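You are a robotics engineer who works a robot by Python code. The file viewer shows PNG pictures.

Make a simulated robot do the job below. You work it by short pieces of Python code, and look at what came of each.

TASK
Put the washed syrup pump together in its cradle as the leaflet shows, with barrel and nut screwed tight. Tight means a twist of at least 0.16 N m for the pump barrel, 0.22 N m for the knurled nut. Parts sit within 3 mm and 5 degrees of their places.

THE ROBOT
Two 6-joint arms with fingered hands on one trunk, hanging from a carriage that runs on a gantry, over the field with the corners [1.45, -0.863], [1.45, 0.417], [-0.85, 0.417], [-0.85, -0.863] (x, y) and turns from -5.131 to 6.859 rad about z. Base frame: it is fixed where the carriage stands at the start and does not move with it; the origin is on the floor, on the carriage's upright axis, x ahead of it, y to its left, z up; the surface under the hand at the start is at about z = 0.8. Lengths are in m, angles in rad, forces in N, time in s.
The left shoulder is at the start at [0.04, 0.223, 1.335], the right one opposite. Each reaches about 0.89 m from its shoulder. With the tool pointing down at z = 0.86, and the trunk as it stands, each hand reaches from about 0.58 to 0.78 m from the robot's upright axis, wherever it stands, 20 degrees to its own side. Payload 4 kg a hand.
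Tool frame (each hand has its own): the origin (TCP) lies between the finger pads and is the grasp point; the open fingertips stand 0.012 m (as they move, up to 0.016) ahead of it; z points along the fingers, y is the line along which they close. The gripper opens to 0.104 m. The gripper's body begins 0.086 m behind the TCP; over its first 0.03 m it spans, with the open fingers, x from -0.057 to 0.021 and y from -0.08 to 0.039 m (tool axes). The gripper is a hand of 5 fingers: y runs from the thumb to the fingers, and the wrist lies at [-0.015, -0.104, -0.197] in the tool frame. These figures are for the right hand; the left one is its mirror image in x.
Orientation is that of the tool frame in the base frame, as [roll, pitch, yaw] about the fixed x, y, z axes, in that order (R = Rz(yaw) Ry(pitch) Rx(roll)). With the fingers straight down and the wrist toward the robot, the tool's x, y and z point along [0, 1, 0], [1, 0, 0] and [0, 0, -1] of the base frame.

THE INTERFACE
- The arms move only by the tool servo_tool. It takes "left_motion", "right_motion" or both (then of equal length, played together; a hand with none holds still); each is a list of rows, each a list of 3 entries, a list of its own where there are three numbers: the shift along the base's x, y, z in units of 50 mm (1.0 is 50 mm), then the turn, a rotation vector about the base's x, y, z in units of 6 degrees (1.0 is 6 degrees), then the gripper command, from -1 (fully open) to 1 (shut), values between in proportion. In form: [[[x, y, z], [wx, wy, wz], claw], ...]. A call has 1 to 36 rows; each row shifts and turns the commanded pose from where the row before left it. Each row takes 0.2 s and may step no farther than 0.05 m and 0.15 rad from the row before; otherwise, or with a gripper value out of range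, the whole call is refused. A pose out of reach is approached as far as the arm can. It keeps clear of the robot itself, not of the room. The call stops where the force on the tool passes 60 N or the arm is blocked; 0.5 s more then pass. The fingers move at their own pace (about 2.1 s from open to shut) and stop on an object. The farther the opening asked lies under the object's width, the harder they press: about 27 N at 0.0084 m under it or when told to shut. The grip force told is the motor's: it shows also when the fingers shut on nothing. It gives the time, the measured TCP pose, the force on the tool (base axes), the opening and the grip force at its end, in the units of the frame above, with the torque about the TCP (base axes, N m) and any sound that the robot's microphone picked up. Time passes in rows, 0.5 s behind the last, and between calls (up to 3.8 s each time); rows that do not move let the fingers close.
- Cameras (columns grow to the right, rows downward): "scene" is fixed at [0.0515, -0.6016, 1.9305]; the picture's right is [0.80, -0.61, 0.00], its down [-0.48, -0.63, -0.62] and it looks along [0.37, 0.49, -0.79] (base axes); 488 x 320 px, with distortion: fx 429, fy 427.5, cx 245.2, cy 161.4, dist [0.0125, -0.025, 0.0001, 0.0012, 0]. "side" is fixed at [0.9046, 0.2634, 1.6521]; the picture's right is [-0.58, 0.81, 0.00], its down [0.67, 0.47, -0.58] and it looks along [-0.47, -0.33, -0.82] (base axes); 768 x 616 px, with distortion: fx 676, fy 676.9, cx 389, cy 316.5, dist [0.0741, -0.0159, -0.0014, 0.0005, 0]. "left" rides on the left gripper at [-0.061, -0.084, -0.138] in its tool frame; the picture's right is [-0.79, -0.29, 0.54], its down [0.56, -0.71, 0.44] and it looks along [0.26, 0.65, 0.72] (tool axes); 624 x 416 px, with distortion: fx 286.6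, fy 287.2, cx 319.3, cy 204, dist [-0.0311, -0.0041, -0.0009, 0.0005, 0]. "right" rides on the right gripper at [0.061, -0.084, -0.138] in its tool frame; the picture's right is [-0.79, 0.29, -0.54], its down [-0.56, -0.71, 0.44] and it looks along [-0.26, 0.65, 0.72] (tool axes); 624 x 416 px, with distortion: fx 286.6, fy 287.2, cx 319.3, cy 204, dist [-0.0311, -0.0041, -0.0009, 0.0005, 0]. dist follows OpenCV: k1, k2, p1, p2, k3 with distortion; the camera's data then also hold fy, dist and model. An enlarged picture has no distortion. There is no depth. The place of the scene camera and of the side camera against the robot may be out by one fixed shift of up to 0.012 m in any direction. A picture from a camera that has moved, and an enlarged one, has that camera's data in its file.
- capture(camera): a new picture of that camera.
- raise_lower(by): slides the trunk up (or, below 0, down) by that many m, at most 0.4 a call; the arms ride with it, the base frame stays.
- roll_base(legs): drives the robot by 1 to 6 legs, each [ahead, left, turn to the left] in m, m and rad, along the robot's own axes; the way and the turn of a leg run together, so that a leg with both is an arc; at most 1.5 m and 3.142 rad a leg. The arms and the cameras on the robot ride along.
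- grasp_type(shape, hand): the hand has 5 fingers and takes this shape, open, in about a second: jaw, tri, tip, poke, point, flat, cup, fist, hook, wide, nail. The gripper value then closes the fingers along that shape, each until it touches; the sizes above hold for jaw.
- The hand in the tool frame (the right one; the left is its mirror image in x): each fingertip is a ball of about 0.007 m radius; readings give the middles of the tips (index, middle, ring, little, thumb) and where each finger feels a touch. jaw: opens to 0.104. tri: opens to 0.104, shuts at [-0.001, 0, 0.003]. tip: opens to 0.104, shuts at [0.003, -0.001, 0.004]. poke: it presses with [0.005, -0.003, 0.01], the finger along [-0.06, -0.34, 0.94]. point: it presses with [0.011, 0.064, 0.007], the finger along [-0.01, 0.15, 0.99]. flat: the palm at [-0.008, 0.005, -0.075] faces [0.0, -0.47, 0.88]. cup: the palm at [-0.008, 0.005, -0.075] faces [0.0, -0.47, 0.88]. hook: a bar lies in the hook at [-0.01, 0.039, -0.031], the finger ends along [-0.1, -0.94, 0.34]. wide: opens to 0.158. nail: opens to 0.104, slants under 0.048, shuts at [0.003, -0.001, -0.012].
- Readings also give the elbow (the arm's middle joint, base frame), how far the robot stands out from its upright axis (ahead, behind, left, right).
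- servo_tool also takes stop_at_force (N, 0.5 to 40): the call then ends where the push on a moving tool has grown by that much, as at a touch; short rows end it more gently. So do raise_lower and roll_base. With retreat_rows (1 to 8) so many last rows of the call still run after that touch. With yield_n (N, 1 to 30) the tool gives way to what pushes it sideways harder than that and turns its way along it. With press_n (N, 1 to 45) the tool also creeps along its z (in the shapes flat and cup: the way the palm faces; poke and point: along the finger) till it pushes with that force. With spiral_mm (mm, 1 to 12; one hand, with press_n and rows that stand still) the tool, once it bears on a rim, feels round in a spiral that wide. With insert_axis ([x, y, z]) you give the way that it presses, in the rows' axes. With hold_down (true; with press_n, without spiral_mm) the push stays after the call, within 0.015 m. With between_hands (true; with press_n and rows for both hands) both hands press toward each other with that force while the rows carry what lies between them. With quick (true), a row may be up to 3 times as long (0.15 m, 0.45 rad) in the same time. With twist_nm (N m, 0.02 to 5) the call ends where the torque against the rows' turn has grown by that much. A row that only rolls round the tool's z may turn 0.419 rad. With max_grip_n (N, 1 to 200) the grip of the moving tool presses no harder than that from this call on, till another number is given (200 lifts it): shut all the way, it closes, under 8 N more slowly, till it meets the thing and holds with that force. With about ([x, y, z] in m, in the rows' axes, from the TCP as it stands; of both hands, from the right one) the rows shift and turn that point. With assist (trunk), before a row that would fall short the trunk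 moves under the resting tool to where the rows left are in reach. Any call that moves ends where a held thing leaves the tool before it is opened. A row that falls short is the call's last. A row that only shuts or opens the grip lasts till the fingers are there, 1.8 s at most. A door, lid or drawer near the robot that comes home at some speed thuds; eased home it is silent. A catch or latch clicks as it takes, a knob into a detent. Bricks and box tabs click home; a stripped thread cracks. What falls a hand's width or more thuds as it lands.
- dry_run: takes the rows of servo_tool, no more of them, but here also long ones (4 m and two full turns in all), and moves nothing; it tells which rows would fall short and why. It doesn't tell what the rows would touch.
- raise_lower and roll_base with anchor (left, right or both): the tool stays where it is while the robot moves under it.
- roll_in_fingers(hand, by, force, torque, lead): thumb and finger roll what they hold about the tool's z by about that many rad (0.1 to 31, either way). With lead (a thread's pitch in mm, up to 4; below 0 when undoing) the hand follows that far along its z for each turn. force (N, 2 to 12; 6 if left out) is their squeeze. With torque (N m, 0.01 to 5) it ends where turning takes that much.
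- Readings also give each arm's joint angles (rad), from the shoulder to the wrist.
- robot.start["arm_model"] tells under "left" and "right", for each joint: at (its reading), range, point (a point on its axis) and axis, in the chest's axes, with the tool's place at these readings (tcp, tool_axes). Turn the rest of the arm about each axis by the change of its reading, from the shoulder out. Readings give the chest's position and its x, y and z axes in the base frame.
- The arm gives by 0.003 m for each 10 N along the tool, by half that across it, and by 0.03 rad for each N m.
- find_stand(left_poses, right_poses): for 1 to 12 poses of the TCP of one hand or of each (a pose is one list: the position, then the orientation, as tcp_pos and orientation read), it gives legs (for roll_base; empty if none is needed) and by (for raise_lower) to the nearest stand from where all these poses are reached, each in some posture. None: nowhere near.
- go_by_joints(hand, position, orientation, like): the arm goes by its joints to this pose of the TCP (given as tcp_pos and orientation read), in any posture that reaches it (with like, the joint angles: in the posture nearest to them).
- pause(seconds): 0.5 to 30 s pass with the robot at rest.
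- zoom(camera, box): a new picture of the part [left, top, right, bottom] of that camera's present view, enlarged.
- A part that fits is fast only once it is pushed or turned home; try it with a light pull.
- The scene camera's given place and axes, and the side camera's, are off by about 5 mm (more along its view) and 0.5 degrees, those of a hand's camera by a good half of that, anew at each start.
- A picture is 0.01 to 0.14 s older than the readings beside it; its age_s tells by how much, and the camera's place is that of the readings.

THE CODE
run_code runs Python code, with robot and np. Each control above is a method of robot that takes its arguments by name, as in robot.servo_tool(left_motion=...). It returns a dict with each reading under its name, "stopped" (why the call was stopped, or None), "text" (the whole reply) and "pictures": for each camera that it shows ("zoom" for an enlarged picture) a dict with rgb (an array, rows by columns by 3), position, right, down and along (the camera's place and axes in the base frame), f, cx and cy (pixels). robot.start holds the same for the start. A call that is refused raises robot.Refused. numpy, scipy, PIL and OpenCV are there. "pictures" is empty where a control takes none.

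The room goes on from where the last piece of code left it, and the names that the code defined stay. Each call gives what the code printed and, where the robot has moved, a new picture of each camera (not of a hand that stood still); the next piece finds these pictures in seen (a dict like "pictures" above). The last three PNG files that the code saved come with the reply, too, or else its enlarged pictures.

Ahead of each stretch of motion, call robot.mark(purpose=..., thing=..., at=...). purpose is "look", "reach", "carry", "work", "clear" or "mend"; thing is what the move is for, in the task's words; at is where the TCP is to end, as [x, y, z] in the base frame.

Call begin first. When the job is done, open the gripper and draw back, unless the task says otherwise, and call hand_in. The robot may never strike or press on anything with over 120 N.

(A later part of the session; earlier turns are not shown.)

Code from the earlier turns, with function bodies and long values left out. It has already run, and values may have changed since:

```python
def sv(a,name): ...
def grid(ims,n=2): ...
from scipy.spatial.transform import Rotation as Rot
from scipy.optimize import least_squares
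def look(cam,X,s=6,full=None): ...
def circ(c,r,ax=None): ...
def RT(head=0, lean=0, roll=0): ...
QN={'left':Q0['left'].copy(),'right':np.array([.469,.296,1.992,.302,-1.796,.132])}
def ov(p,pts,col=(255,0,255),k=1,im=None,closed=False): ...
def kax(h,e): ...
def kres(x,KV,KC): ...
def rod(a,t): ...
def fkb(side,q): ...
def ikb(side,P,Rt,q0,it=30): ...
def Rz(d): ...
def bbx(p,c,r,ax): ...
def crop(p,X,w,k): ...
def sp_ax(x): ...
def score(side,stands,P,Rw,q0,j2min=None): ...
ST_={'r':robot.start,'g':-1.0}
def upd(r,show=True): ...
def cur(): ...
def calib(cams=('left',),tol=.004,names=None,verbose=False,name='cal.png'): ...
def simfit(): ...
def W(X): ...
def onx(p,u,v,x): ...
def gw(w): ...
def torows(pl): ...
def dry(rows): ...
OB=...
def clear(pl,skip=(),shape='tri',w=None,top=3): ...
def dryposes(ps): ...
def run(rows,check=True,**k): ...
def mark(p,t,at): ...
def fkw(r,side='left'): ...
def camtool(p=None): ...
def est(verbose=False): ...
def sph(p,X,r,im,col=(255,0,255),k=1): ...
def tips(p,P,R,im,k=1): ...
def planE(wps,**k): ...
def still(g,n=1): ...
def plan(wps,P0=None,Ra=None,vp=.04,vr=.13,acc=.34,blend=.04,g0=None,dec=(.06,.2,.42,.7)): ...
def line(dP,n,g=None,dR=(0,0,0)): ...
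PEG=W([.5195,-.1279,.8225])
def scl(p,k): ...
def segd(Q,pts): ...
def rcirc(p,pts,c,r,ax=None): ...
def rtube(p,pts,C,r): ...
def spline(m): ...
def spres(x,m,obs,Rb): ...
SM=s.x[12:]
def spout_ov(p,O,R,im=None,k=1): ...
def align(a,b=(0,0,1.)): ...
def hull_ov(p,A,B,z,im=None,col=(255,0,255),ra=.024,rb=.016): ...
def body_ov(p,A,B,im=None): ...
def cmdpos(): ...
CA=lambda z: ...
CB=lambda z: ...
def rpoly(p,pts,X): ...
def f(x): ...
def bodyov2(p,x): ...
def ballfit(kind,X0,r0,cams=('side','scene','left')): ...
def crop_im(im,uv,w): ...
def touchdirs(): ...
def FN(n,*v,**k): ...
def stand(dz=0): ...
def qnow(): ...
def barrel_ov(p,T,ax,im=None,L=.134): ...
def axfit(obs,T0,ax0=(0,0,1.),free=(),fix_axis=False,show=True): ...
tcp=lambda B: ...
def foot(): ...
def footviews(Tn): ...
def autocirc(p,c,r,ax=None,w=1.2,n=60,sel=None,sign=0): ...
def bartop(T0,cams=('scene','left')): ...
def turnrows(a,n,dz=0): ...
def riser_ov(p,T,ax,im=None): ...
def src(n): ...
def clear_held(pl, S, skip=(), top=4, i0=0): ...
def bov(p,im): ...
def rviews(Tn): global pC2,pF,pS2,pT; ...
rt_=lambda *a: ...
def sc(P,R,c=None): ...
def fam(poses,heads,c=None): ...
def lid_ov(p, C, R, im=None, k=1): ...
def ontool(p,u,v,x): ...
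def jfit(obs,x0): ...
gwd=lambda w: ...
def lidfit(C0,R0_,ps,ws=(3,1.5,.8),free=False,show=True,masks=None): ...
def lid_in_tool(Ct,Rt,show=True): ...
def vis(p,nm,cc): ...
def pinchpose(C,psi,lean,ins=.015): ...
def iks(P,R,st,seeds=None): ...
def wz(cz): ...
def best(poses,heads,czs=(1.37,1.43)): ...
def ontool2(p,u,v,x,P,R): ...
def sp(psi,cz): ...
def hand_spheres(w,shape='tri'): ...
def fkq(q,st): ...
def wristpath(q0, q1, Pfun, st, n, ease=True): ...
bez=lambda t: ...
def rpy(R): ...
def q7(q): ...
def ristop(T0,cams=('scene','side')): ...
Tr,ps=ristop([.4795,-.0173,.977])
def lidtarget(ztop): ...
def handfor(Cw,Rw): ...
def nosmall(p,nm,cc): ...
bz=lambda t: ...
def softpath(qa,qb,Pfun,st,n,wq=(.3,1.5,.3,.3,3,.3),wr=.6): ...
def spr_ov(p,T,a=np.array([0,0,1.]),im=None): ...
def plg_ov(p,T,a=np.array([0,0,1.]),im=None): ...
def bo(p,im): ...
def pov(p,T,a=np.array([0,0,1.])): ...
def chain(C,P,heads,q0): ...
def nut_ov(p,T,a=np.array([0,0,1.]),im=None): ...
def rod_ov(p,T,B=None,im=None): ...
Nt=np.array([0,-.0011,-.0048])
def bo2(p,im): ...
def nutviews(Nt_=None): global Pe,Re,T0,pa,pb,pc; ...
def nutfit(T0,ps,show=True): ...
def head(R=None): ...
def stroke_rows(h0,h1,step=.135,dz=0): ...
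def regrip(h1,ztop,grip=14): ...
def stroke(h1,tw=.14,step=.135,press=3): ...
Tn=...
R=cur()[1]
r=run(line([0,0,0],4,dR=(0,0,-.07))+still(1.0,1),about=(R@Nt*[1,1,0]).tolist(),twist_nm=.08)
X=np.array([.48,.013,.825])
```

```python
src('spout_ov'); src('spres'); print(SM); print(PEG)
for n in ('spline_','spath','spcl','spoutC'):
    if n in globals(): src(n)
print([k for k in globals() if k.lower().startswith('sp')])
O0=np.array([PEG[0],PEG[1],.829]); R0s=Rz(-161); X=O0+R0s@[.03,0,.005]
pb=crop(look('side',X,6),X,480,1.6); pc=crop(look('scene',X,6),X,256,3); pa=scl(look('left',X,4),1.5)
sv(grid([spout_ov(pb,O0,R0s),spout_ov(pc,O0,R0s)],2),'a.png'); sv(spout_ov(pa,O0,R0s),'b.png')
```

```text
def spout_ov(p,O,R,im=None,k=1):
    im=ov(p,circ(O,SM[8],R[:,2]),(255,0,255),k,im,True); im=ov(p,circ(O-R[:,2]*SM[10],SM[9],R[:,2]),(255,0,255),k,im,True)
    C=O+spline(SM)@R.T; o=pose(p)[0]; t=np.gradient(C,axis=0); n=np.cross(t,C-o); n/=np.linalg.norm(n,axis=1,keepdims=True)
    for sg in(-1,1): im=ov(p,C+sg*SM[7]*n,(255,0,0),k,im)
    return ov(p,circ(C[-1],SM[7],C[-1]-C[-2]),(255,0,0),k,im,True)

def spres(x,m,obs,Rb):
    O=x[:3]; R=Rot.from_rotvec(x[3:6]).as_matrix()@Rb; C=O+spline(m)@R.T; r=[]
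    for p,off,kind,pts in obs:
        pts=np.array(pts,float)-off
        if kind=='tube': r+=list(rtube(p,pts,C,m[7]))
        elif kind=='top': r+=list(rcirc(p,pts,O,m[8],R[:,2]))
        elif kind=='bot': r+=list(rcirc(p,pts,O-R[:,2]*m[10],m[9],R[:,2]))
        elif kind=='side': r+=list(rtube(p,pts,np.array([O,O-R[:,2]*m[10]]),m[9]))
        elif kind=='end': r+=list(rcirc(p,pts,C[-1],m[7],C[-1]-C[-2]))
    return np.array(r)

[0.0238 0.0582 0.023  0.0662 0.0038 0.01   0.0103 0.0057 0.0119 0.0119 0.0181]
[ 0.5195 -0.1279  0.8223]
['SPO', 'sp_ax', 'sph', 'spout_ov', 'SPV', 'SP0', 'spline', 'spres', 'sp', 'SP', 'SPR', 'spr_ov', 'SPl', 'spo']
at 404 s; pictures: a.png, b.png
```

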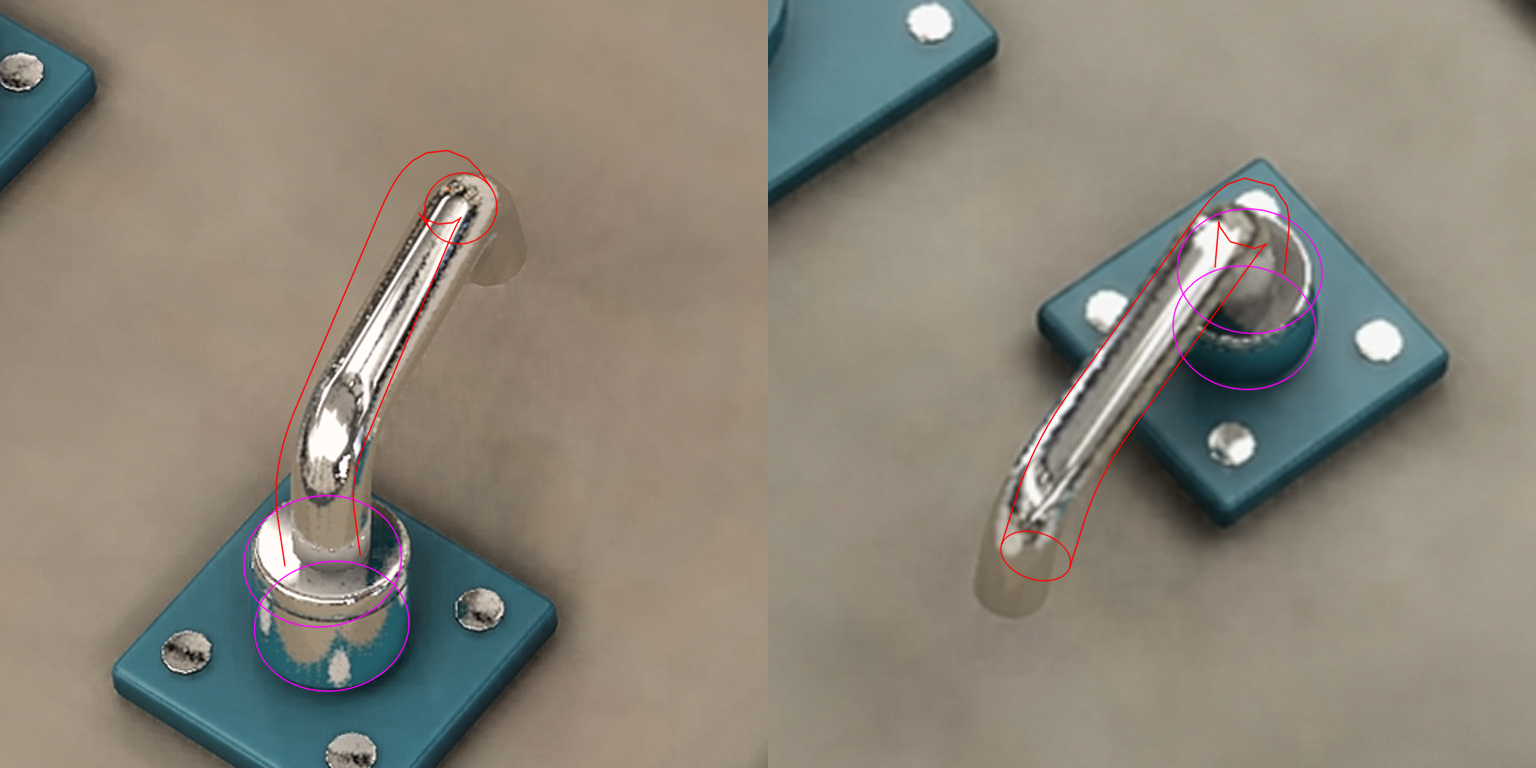

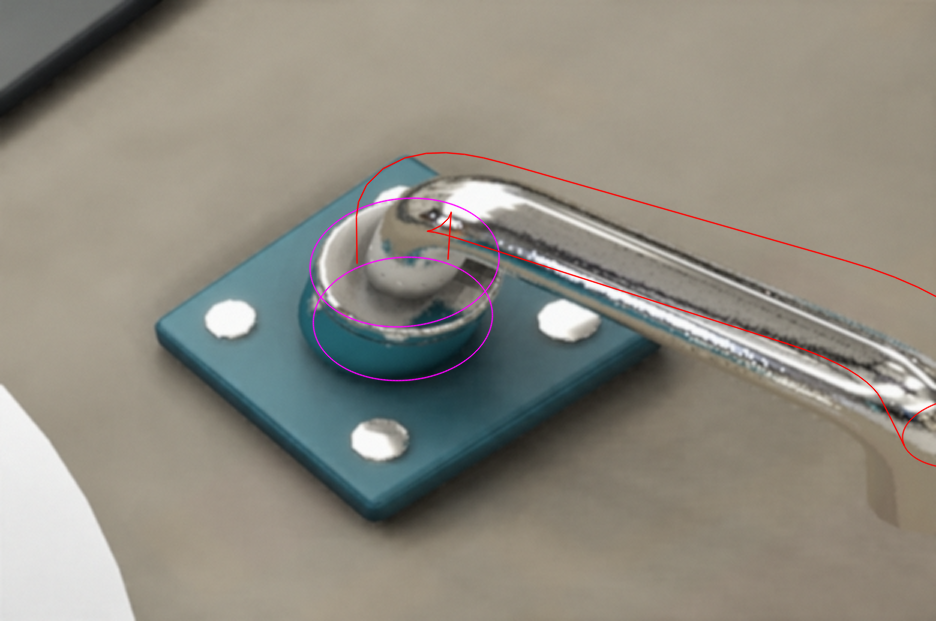

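```python
def spfit(obs,O0,Rb,show=True,m=None):
    m=SM if m is None else m
    s=least_squares(lambda x:spres(x,m,obs,Rb),np.r_[O0,0,0,0],x_scale=[1e-3]*3+[.02]*3,loss='soft_l1',f_scale=.3)
    O=s.x[:3]; R=Rot.from_rotvec(s.x[3:6]).as_matrix()@Rb
    if show:
        i=0;o=[]
        for p,off,k,pts in obs: o.append((p['cam'][:2],k,round(float(s.fun[i:i+len(pts)].mean()),2),round(float(s.fun[i:i+len(pts)].std()),2))); i+=len(pts)
        print('O',O,'axis deg',np.degrees(R[:2,2]).round(2),'nozzle heading',round(np.degrees(np.arctan2(R[1,0],R[0,0])),2),'rms',np.sqrt(np.mean(s.fun**2)).round(2)); print('  ',o)
    return O,R
obs=[(pb,(0,0),'tube',[(292,520),(296,450),(320,380),(370,288),(420,205),(371,530),(373,450),(395,385),(440,305),(468,258),(470,175),(505,190),(524,235)]),
(pb,(0,0),'end',[(480,283),(505,284),(525,262)]),(pb,(0,0),'top',[(250,550),(270,590),(330,608),(408,550),(385,510),(280,505)]),(pb,(0,0),'bot',[(275,668),(330,690),(385,672)]),
(pc,(768,0),'tube',[(1185,235),(1120,320),(1050,415),(1003,480),(980,560),(1150,400),(1085,490),(1062,530),(1050,590),(1225,203)]),(pc,(768,0),'end',[(975,588),(990,608),(1020,617),(1045,605)]),
(pc,(768,0),'top',[(1312,270),(1295,318),(1250,342),(1205,330),(1290,228)]),(pc,(768,0),'bot',[(1200,370),(1250,387),(1295,370)]),
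(pa,(0,0),'tube',[(470,175),(550,198),(700,260),(850,322),(560,300),(700,360),(840,425),(366,262),(380,220),(420,185)]),(pa,(0,0),'top',[(313,280),(335,322),(400,343),(460,331),(497,290),(340,225)]),(pa,(0,0),'bot',[(300,320),(335,362),(390,376),(445,358)])]
Os,Rsp=spfit(obs,O0,R0s)
sv(grid([spout_ov(pb,Os,Rsp),spout_ov(pc,Os,Rsp)],2),'a.png'); sv(spout_ov(pa,Os,Rsp),'b.png'); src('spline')
```

```text
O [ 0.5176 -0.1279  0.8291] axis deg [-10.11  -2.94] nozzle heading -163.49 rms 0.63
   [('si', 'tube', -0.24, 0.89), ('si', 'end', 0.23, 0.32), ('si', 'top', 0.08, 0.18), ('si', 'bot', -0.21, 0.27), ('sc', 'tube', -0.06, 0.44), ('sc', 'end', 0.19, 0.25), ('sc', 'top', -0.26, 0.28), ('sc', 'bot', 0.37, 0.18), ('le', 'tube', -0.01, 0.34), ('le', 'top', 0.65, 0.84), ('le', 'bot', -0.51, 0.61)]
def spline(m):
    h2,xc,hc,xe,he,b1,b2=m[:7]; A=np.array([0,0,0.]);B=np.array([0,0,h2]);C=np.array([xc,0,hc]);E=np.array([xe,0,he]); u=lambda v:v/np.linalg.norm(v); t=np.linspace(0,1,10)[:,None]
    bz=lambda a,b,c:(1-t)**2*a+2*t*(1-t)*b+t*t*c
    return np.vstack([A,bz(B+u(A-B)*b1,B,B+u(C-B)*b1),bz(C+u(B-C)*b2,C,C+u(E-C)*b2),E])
at 404 s; pictures: a.png, b.png
```

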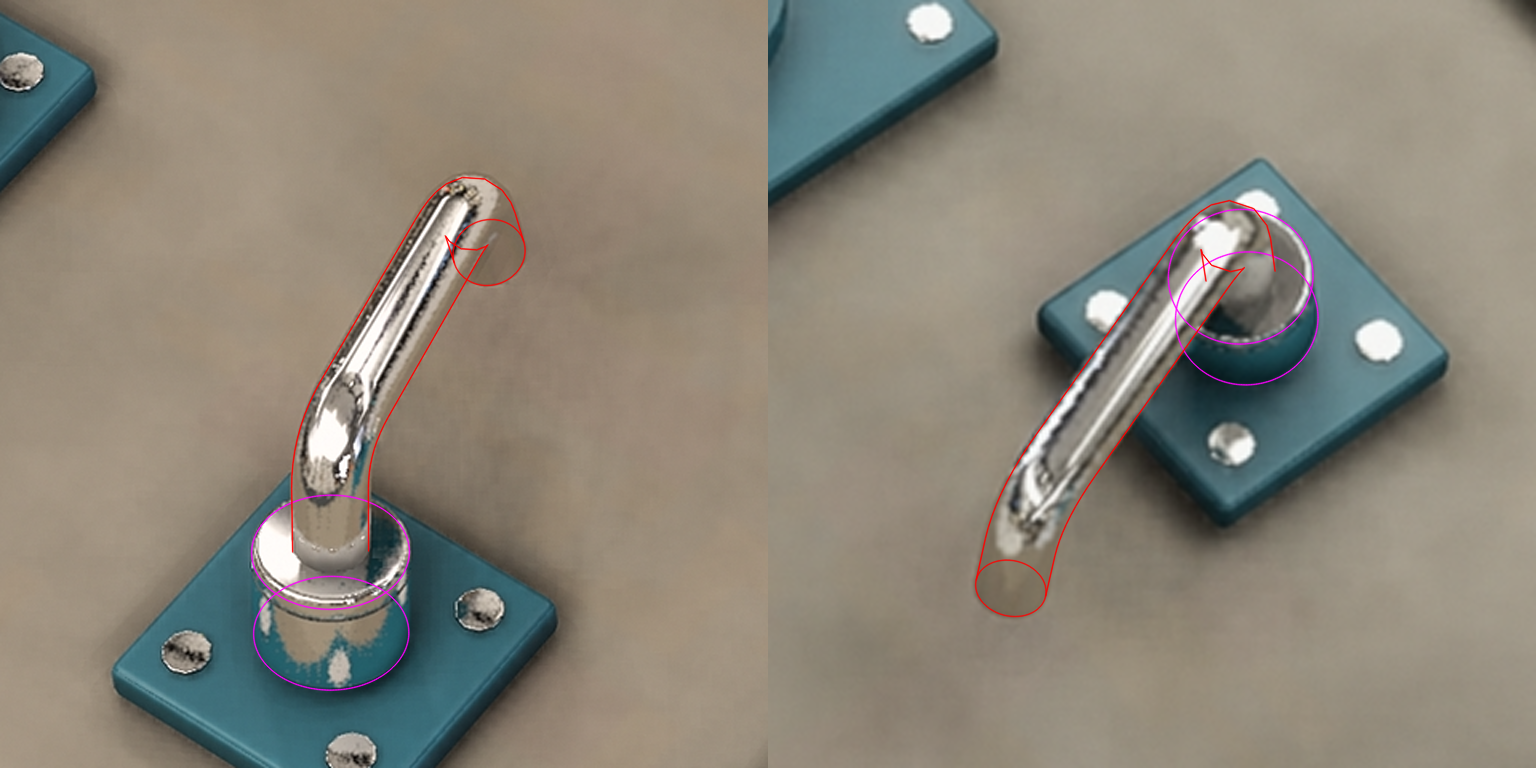

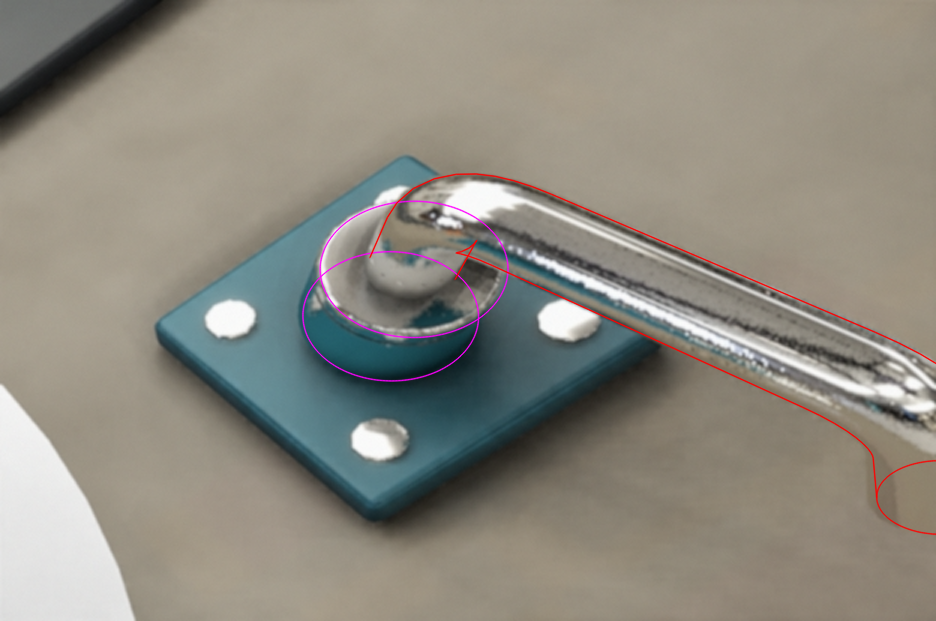

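```python
for k in ('tube','nozzle','spoutS'): OB.pop(k,None)
OB['nutP']=('c',.4803,.0429,.0245,.948,.973); OB['rod']=('c',.4803,.0429,.0055,.9,1.04)
def spout_spheres(O,R):
    C=spline(SM); C=np.vstack([np.linspace(a_,b_,4) for a_,b_ in zip(C[:-1],C[1:])]); return np.c_[O+C@R.T,np.full(len(C),SM[7])]
def hand_vs(P,R,w,S):
    H=hand_spheres(w); X=P+H[:,:3]@R.T; return (np.linalg.norm(X[:,None]-S[None,:,:3],axis=2)-H[:,3:4]-S[None,:,3]).min()
Ssp=spout_spheres(Os,Rsp); Gs=Os-Rsp[:,2]*.007
Of=np.r_[Tr[:2],.981]; Rf=Rz(179)
for hd in (-30,-40,-50,-60):
  for ln,ro in ((0,15),(0,22),(3,25),(0,30)):
    R=RT(hd,ln,ro); P=Gs-R@np.array([.001,-.0005,.004])
    c=clear([(P+[0,0,dz],R,gw(.042)) for dz in (0,.01,.02,.04,.06,.08,.1)],top=2)
    R2=Rf@Rsp.T@R; P2=Of+Rf@Rsp.T@(P-Os)
    c2=clear([(P2,R2,gw(.036))],skip=('riserP',),top=2)
    print(hd,ln,ro,[(n,float(v)) for n,v,_ in c],'tube',round(1000*hand_vs(P,R,.02,Ssp),1),'| place head',round(head(R2)),[(n,float(v)) for n,v,_ in c2],'ik',[round(float(score('left',[stand()],a_,b_,QN['left'])[0][0]),2) for a_,b_ in ((P,R),(P2+[0,0,.03],R2))])
```

```text
-30 0 15 [('pegplate', 3.2), ('table', 11.2)] tube -1.9 | place head -48 [('lidP', 14.1), ('nutP', 15.9)] ik [0.51, 0.61]
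-30 0 22 [('pegplate', 2.1), ('table', 10.1)] tube -5.3 | place head -48 [('lidP', 13.0), ('nutP', 15.9)] ik [0.42, 0.56]
-30 3 25 [('pegplate', 3.2), ('table', 11.2)] tube -6.2 | place head -48 [('lidP', 13.9), ('nutP', 15.7)] ik [0.34, 0.54]
-30 0 30 [('pegplate', 1.0), ('table', 9.0)] tube -8.6 | place head -48 [('lidP', 11.8), ('nutP', 16.0)] ik [0.34, 0.53]
-40 0 15 [('pegplate', 3.3), ('table', 11.2)] tube 1.3 | place head -58 [('nutP', 12.0), ('lidP', 14.9)] ik [0.54, 0.65]
-40 0 22 [('pegplate', 2.2), ('table', 10.1)] tube -1.1 | place head -58 [('nutP', 12.0), ('lidP', 13.8)] ik [0.45, 0.58]
-40 3 25 [('pegplate', 3.2), ('table', 11.2)] tube -1.6 | place head -57 [('nutP', 11.8), ('lidP', 14.7)] ik [0.35, 0.55]
-40 0 30 [('pegplate', 1.0), ('table', 9.0)] tube -4.3 | place head -58 [('nutP', 12.1), ('lidP', 12.6)] ik [0.33, 0.53]
-50 0 15 [('pegplate', 3.8), ('lidP', 10.1)] tube 3.9 | place head -68 [('nutP', 8.6), ('lidP', 15.8)] ik [0.6, 0.7]
-50 0 22 [('pegplate', 2.7), ('table', 10.1)] tube 3.3 | place head -68 [('nutP', 8.6), ('lidP', 14.7)] ik [0.5, 0.62]
-50 3 25 [('pegplate', 3.7), ('table', 11.2)] tube 3.0 | place head -67 [('nutP', 8.3), ('lidP', 15.5)] ik [0.4, 0.59]
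-50 0 30 [('pegplate', 1.5), ('table', 9.0)] tube 0.4 | place head -68 [('nutP', 8.6), ('lidP', 13.5)] ik [0.36, 0.55]
-60 0 15 [('lidP', 0.5), ('pegplate', 4.3)] tube 4.9 | place head -78 [('nutP', 6.0), ('pump', 13.8)] ik [0.67, 0.73]
-60 0 22 [('pegplate', 3.3), ('lidP', 9.6)] tube 4.9 | place head -78 [('nutP', 6.0), ('pump', 13.8)] ik [0.56, 0.68]
-60 3 25 [('pegplate', 4.2), ('lidP', 8.2)] tube 5.3 | place head -77 [('nutP', 5.7), ('pump', 13.2)] ik [0.48, 0.65]
-60 0 30 [('pegplate', 2.1), ('table', 9.0)] tube 5.0 | place head -78 [('nutP', 6.0), ('pump', 13.7)] ik [0.43, 0.6]
at 404 s; pictures: none, as the robot has not moved
```

```python
Rk=RT(-50,2,20); Pk=Gs-Rk@np.array([.001,-.0005,.004])
P0=cmdpos(); Ra=cur()[1]; g1=gw(.058)
pl=plan([(P0+[0,0,.105],Ra,g1),(np.array([.515,-.115,1.03]),RT(-42,2,16),gw(.046)),(Pk+[0,0,.055],Rk,gw(.044))],P0,Ra,vp=.038,blend=.03,g0=g1)
print(len(pl)-1,clear(pl,top=4),[round(1000*hand_vs(p_,R_,.044,Ssp)) for p_,R_,_ in pl[-3:]],dry(torows(pl)+line([0,0,-.055],4)))
print([clear([x],top=1)[0][:2] for x in pl])
```

```text
16 [('nutP', np.float64(2.4), 0), ('rod', np.float64(4.3), 0), ('lidP', np.float64(7.4), 0), ('pump', np.float64(8.6), 0)] [31, 26, 24] every row is in reach
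[('nutP', np.float64(2.4)), ('nutP', np.float64(4.1)), ('rod', np.float64(12.9)), ('rod', np.float64(21.6)), ('rod', np.float64(29.2)), ('rod', np.float64(33.0)), ('rod', np.float64(46.7)), ('riserP', np.float64(60.2)), ('riserP', np.float64(60.9)), ('riserP', np.float64(68.7)), ('lidP', np.float64(61.5)), ('lidP', np.float64(46.0)), ('lidP', np.float64(48.3)), ('lidP', np.float64(51.8)), ('lidP', np.float64(49.2)), ('lidP', np.float64(46.3)), ('lidP', np.float64(45.6))]
at 404 s; pictures: scene, side
```

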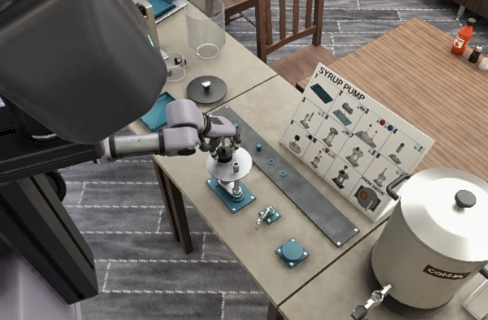

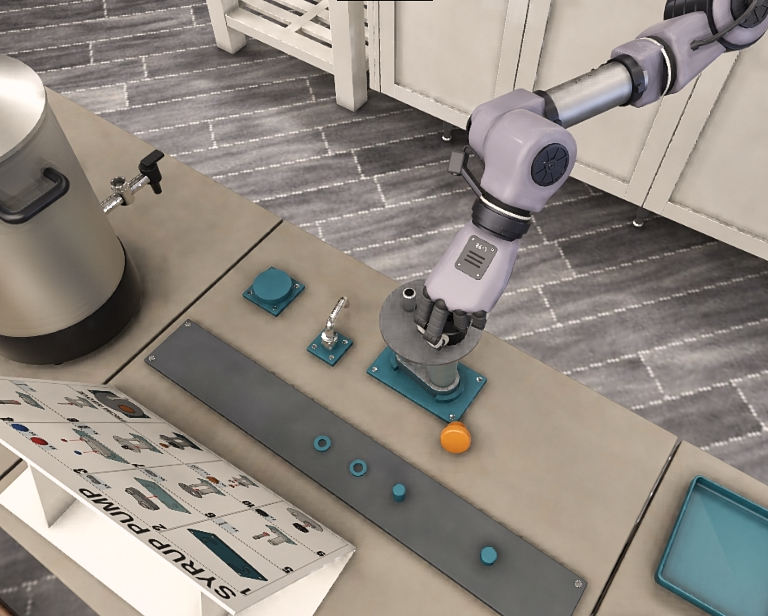

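```python
mark('clear','knurled nut',P0+[0,0,.1])
run(still(g1,1),max_grip_n=200)
mark('reach','spout',Pk)
run(torows(pl))
calib(('left',),name=None)
Pe,Re=est(True)
pa=scl(look('left',Os+Rsp@[.025,0,0],3),1.5); sv(spout_ov(pa,Os,Rsp),'a.png')
X=np.array([.48,.02,.985]); pb=crop(look('side',X,4),X,600,1.28); pc=crop(look('scene',X,5),X,320,2.4)
sv(grid([pb['rgb'],pc['rgb']],2),'b.png')
Tr,_=ristop(Tr,('side',)) if False else (Tr,None)
```

```text
t 405.1 stopped None | P [0.4827 0.0418 0.9676] head -3.4 z [ 0.001 -0.    -1.   ] F [-0.6, 0.3, 0.7] T [0.01, -0.01, -0.01] w 0.0584 gf 0.1
    left_mean force: [-0.09, 0.26, 0.0]
    left joints allow a turn about the tool's z of: [2.269, -2.094]
t 408.6 stopped None | P [ 0.5174 -0.1285  0.8814] head -50.5 z [ 0.284  0.195 -0.939] F [0.1, 0.9, 0.2] T [-0.01, -0.02, -0.03] w 0.0448 gf 0.1
    left joints allow a turn about the tool's z of: [2.618, -3.142]
le c1 [ 0.4 -1.5]; le p3 [ 0.3 -1.5]; 
resid mm rms 0.11 [('r3', 'scene', None, np.float64(0.51)), ('r3', 'left', ('left', 94), np.float64(0.35)), ('r4', 'left', ('left', 94), np.float64(0.28)), ('r1', 'left', ('left', 3), np.float64(0.26)), ('c4', 'left', ('left', 3), np.float64(0.26))]
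read [ 0.5174 -0.1285  0.8814] fk [ 0.517  -0.1294  0.8817] cam [ 0.5175 -0.1286  0.8809]
at 409 s; pictures: scene, left, side, a.png, b.png
```

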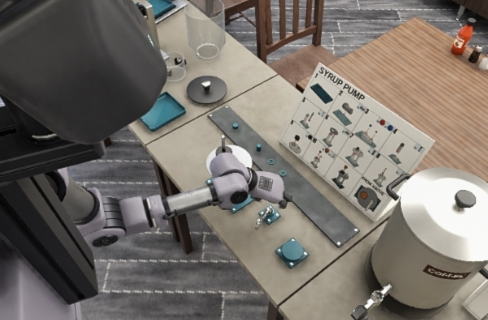

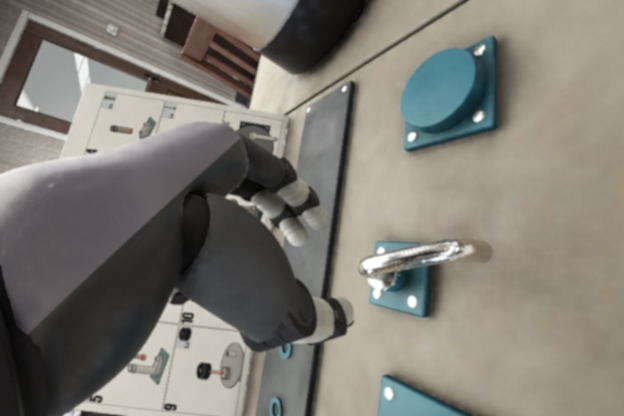

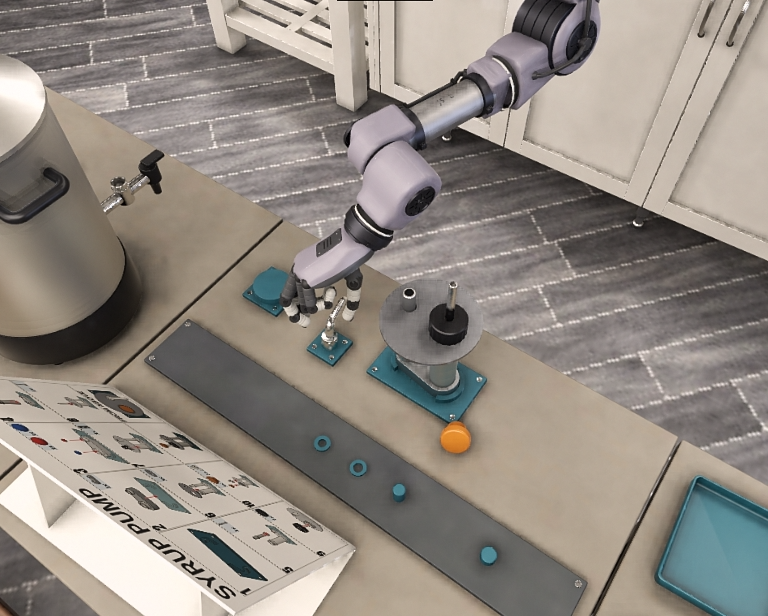

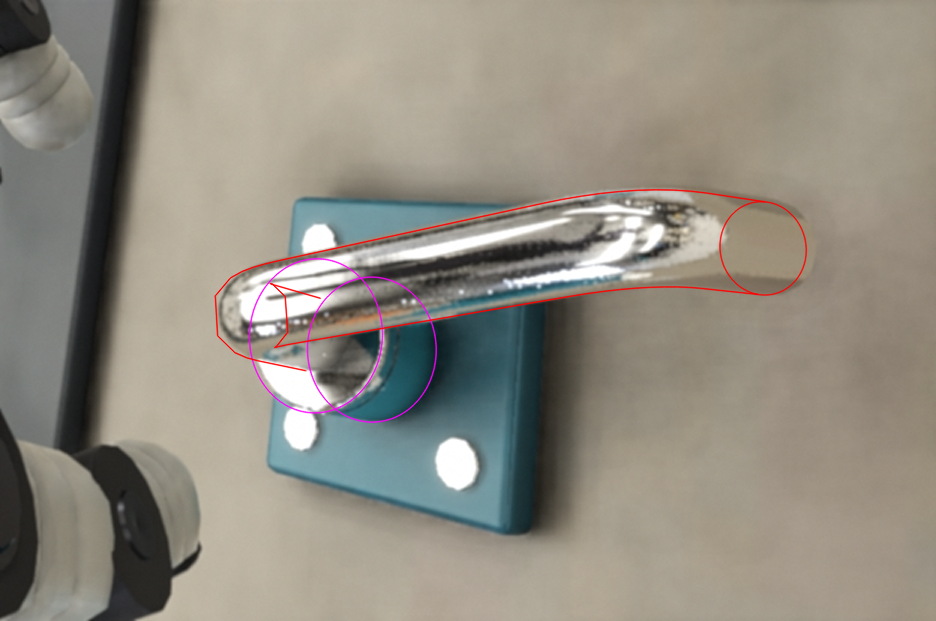

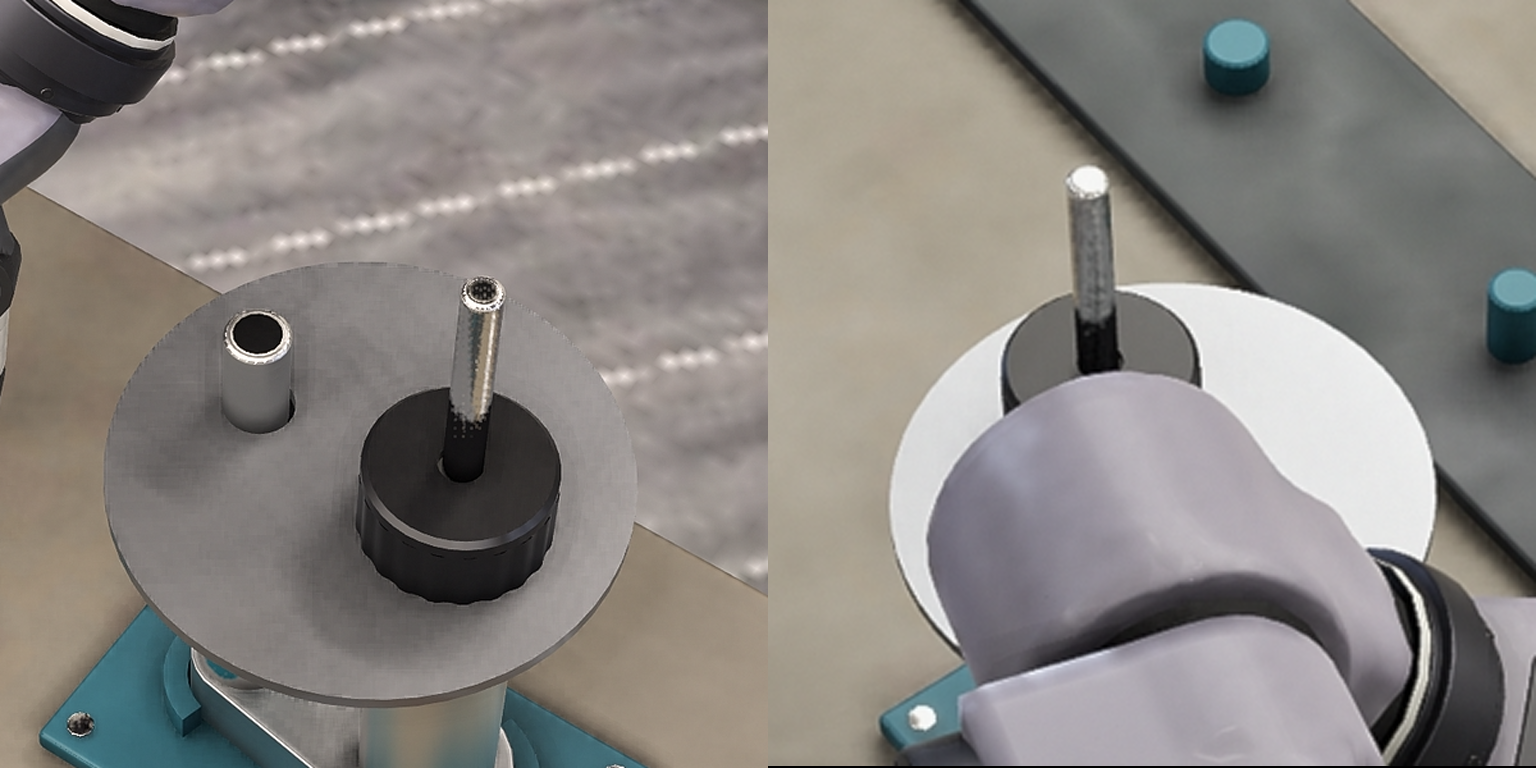

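```python
ps=[look('side',Tr,6)]
q=autocirc(ps[0],Tr,.0062,w=2.5,sign=1); s=least_squares(lambda x:rcirc(ps[0],q,np.r_[x,.9776],.0062),Tr[:2],x_scale=1e-3,loss='soft_l1',f_scale=.2); Tr=np.r_[s.x,.9776]; print('riser top',Tr)
P0=cmdpos()
pl=plan([(Pk+[0,0,.025],Rk,gw(.042)),(Pk+[0,0,.0005],Rk,gw(.036))],P0,Rk,vp=.015,blend=.01,acc=.5,dec=(.1,.3,.6))
run(torows(pl))
Pe,Re=est(True); print('socket in tool',(Re.T@(Gs-Pe)*1000).round(1))
run(still(1.0,2),max_grip_n=16); print(ST_['r']['left_fingertips'])
X=Os+Rsp@[.025,0,0]
pa=scl(look('left',X,2),1.5); sv(spout_ov(pa,Os,Rsp),'a.png')
pb=crop(look('side',X,6),X,480,1.6); pc=crop(look('scene',X,6),X,256,3)
sv(grid([spout_ov(pb,Os,Rsp),spout_ov(pc,Os,Rsp)],2),'b.png')
```

```text
riser top [ 0.4801 -0.0163  0.9776]
t 410.2 stopped None | P [ 0.5174 -0.13    0.8263] head -50.4 z [ 0.285  0.194 -0.939] F [-0.4, 0.7, -0.2] T [0.0, -0.01, 0.03] w 0.0345 gf 0.1
    left joints allow a turn about the tool's z of: [1.571, -0.349]
read [ 0.5174 -0.13    0.8263] fk [ 0.5191 -0.1306  0.8283] cam [ 0.5166 -0.1296  0.8246]
socket in tool [ 1.  -1.3  4.7]
t 412.5 stopped None | P [ 0.5174 -0.1292  0.8261] head -50.4 z [ 0.282  0.197 -0.939] F [-1.4, 1.9, 0.4] T [0.02, 0.03, 0.02] w 0.0131 gf 11.2
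    left_mean force: [-0.54, 0.25, 0.19]
    left_touch: [[-0.0051, 0.0095, 0.0037], [0.0067, 0.0087, 0.0025], -, -, [0.0013, -0.0121, 0.0028]]
    left joints allow a turn about the tool's z of: [1.571, -0.349]
[[-0.0068, 0.0153, 0.0042], [0.0106, 0.0131, 0.0037], [0.0272, -0.006, -0.0637], [0.042, -0.0081, -0.0687], [-0.0004, -0.0168, 0.0034]]
at 412 s; pictures: scene, left, side, a.png, b.png
```

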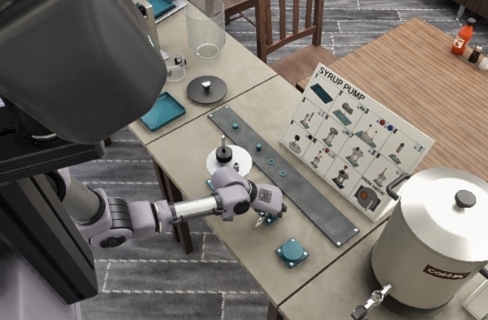

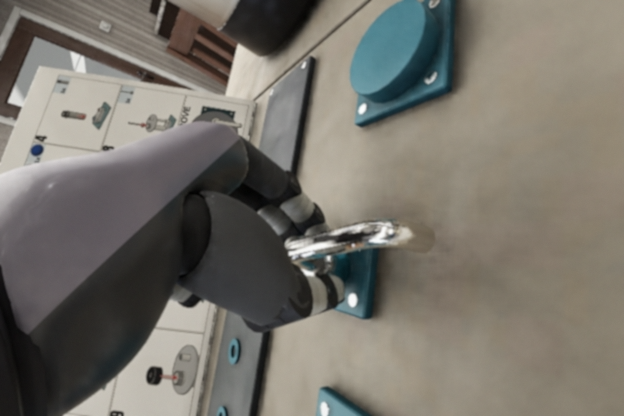

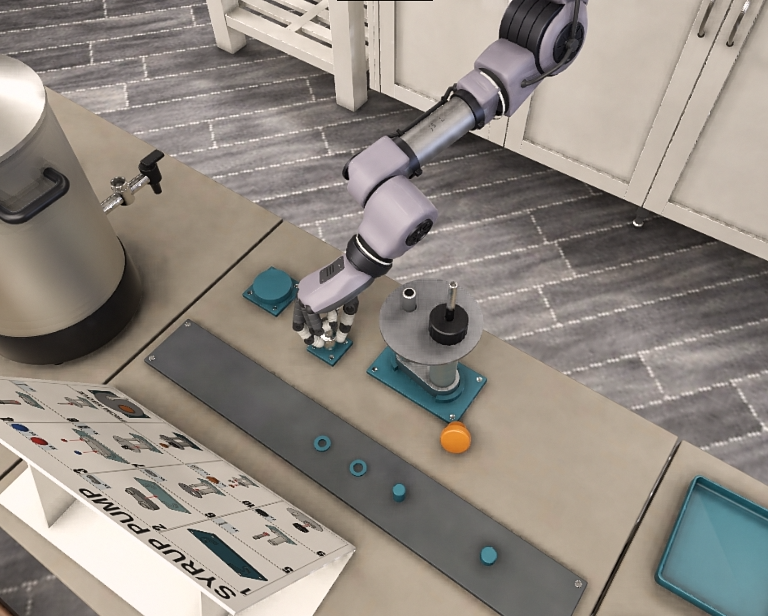

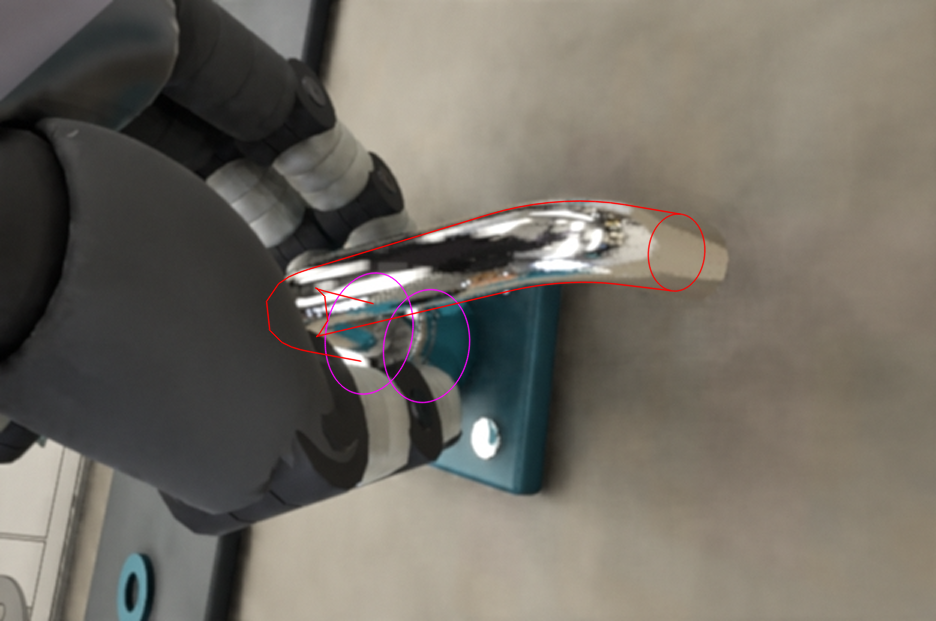

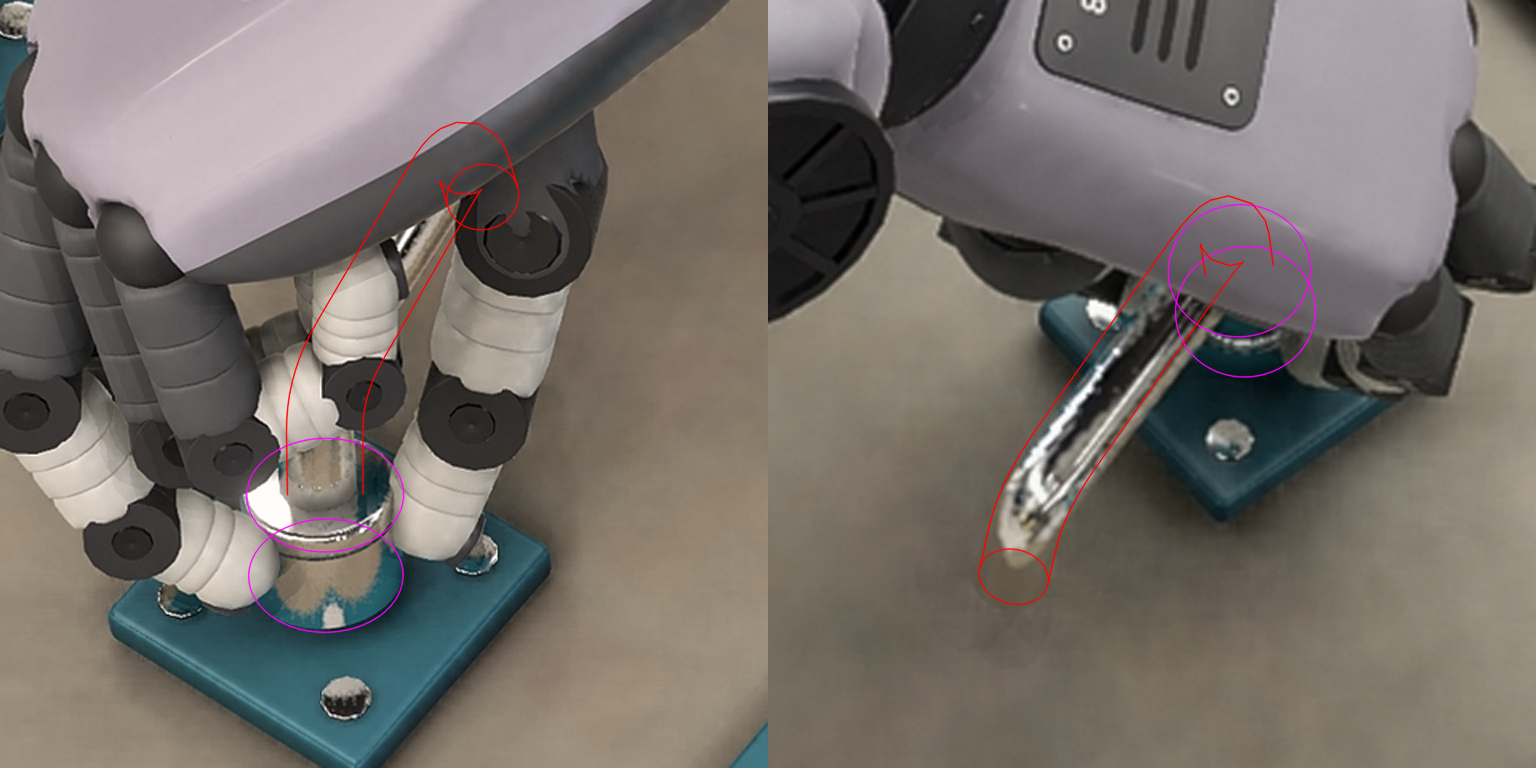

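```python
P0=cmdpos()
Rest=Rot.from_rotvec(np.radians(2.5)*Rsp[:,1]).as_matrix()@Rsp
St_=Rk.T@(Os+[-.0005,-.0005,0]-P0); SR_=Rk.T@Rest
def handfor_s(O,R): Rh_=R@SR_.T; return O-Rh_@St_,Rh_
NOZ=179.3
PHs,RHs=handfor_s(np.r_[Tr[:2],1.007],Rz(NOZ)); print(PHs,head(RHs))
Sh=spout_spheres(St_,SR_); Sh=np.vstack([Sh[::4],np.r_[St_-SR_[:,2]*.008,.013]])
Rm=Rot.from_rotvec(.3*Rot.from_matrix(RHs@Rk.T).as_rotvec()).as_matrix()@Rk
pl=plan([(P0+[.001,0,.05],Rm),(np.array([.512,-.115,1.005]),RHs),(PHs+[.008,-.025,.005],RHs),(PHs,RHs)],P0,Rk,vp=.028,blend=.04,acc=.14,dec=(.04,.12,.28,.5,.75))
print(len(pl)-1,[round(x[0][2],4) for x in pl[:6]],clear(pl,w=.02,skip=('pegplate','table'),top=3),clear_held(pl,Sh,skip=('pegplate','table')))
mark('carry','spout',PHs-[0,0,.024])
run(torows(pl)); print(ST_['r']['left_fingertips'])
calib(('left',),name=None)
Pe,Re=est(True); O1=Pe+Re@St_; R1=Re@SR_
X=O1+R1@[.02,0,-.005]
pa=scl(look('left',X,2),2); pb=crop(look('side',X,6),X,560,1.37); pc=crop(look('scene',X,6),X,300,2.56)
def ro_(p,im): return ov(p,circ(Tr,.0062),(0,255,0),1,ov(p,circ(np.r_[Tr[:2],.9487],.0082),(0,255,0),1,im,True),True)
sv(ro_(pa,spout_ov(pa,O1,R1)),'a.png'); sv(grid([ro_(pb,spout_ov(pb,O1,R1)),ro_(pc,spout_ov(pc,O1,R1))],2),'b.png')
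```

```text
[ 0.4794 -0.0168  1.0043] -67.34028744928423
17 [np.float64(0.8264), np.float64(0.83), np.float64(0.8371), np.float64(0.8479), np.float64(0.8623), np.float64(0.8802)] [('lidP', np.float64(15.3), 0), ('riserP', np.float64(17.1), 17), ('rod', np.float64(27.0), 17)] [('riserP', np.float64(10.2), 16), ('nutP', np.float64(32.1), 16), ('lidP', np.float64(38.7), 16), ('pump', np.float64(40.4), 16)]
t 416.4 stopped None | P [ 0.4815 -0.0175  1.0045] head -68.1 z [ 0.11   0.104 -0.988] F [0.3, 0.0, 0.1] T [0.02, -0.02, 0.03] w 0.0141 gf 11.4
    left_touch: [[-0.0051, 0.0121, 0.0048], [0.0072, 0.0096, 0.0047], -, -, [0.0015, -0.0107, 0.003]]
    left joints allow a turn about the tool's z of: [1.047, -3.142]
[[-0.0068, 0.0153, 0.0042], [0.0106, 0.0131, 0.0037], [0.0273, -0.0034, -0.0659], [0.0433, -0.0066, -0.0704], [-0.0003, -0.0156, 0.0026]]
le c2 [-0.5 -0.1]; le c3 [-0.3  0.7]; le p1 [-0.9 -0.5]; le p2 [-0.9 -0.3]; le r1 [-1.4 -0.7]; 
resid mm rms 0.11 [('r3', 'scene', None, np.float64(0.52)), ('r3', 'left', ('left', 94), np.float64(0.38)), ('p1', 'left', ('left', 119), np.float64(0.29)), ('r4', 'left', ('left', 94), np.float64(0.28)), ('c3', 'left', ('left', 119), np.float64(0.27))]
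read [ 0.4815 -0.0175  1.0045] fk [ 0.481  -0.0188  1.0056] cam [ 0.4796 -0.0181  1.004 ]
at 416 s; pictures: scene, left, side, a.png, b.png
```

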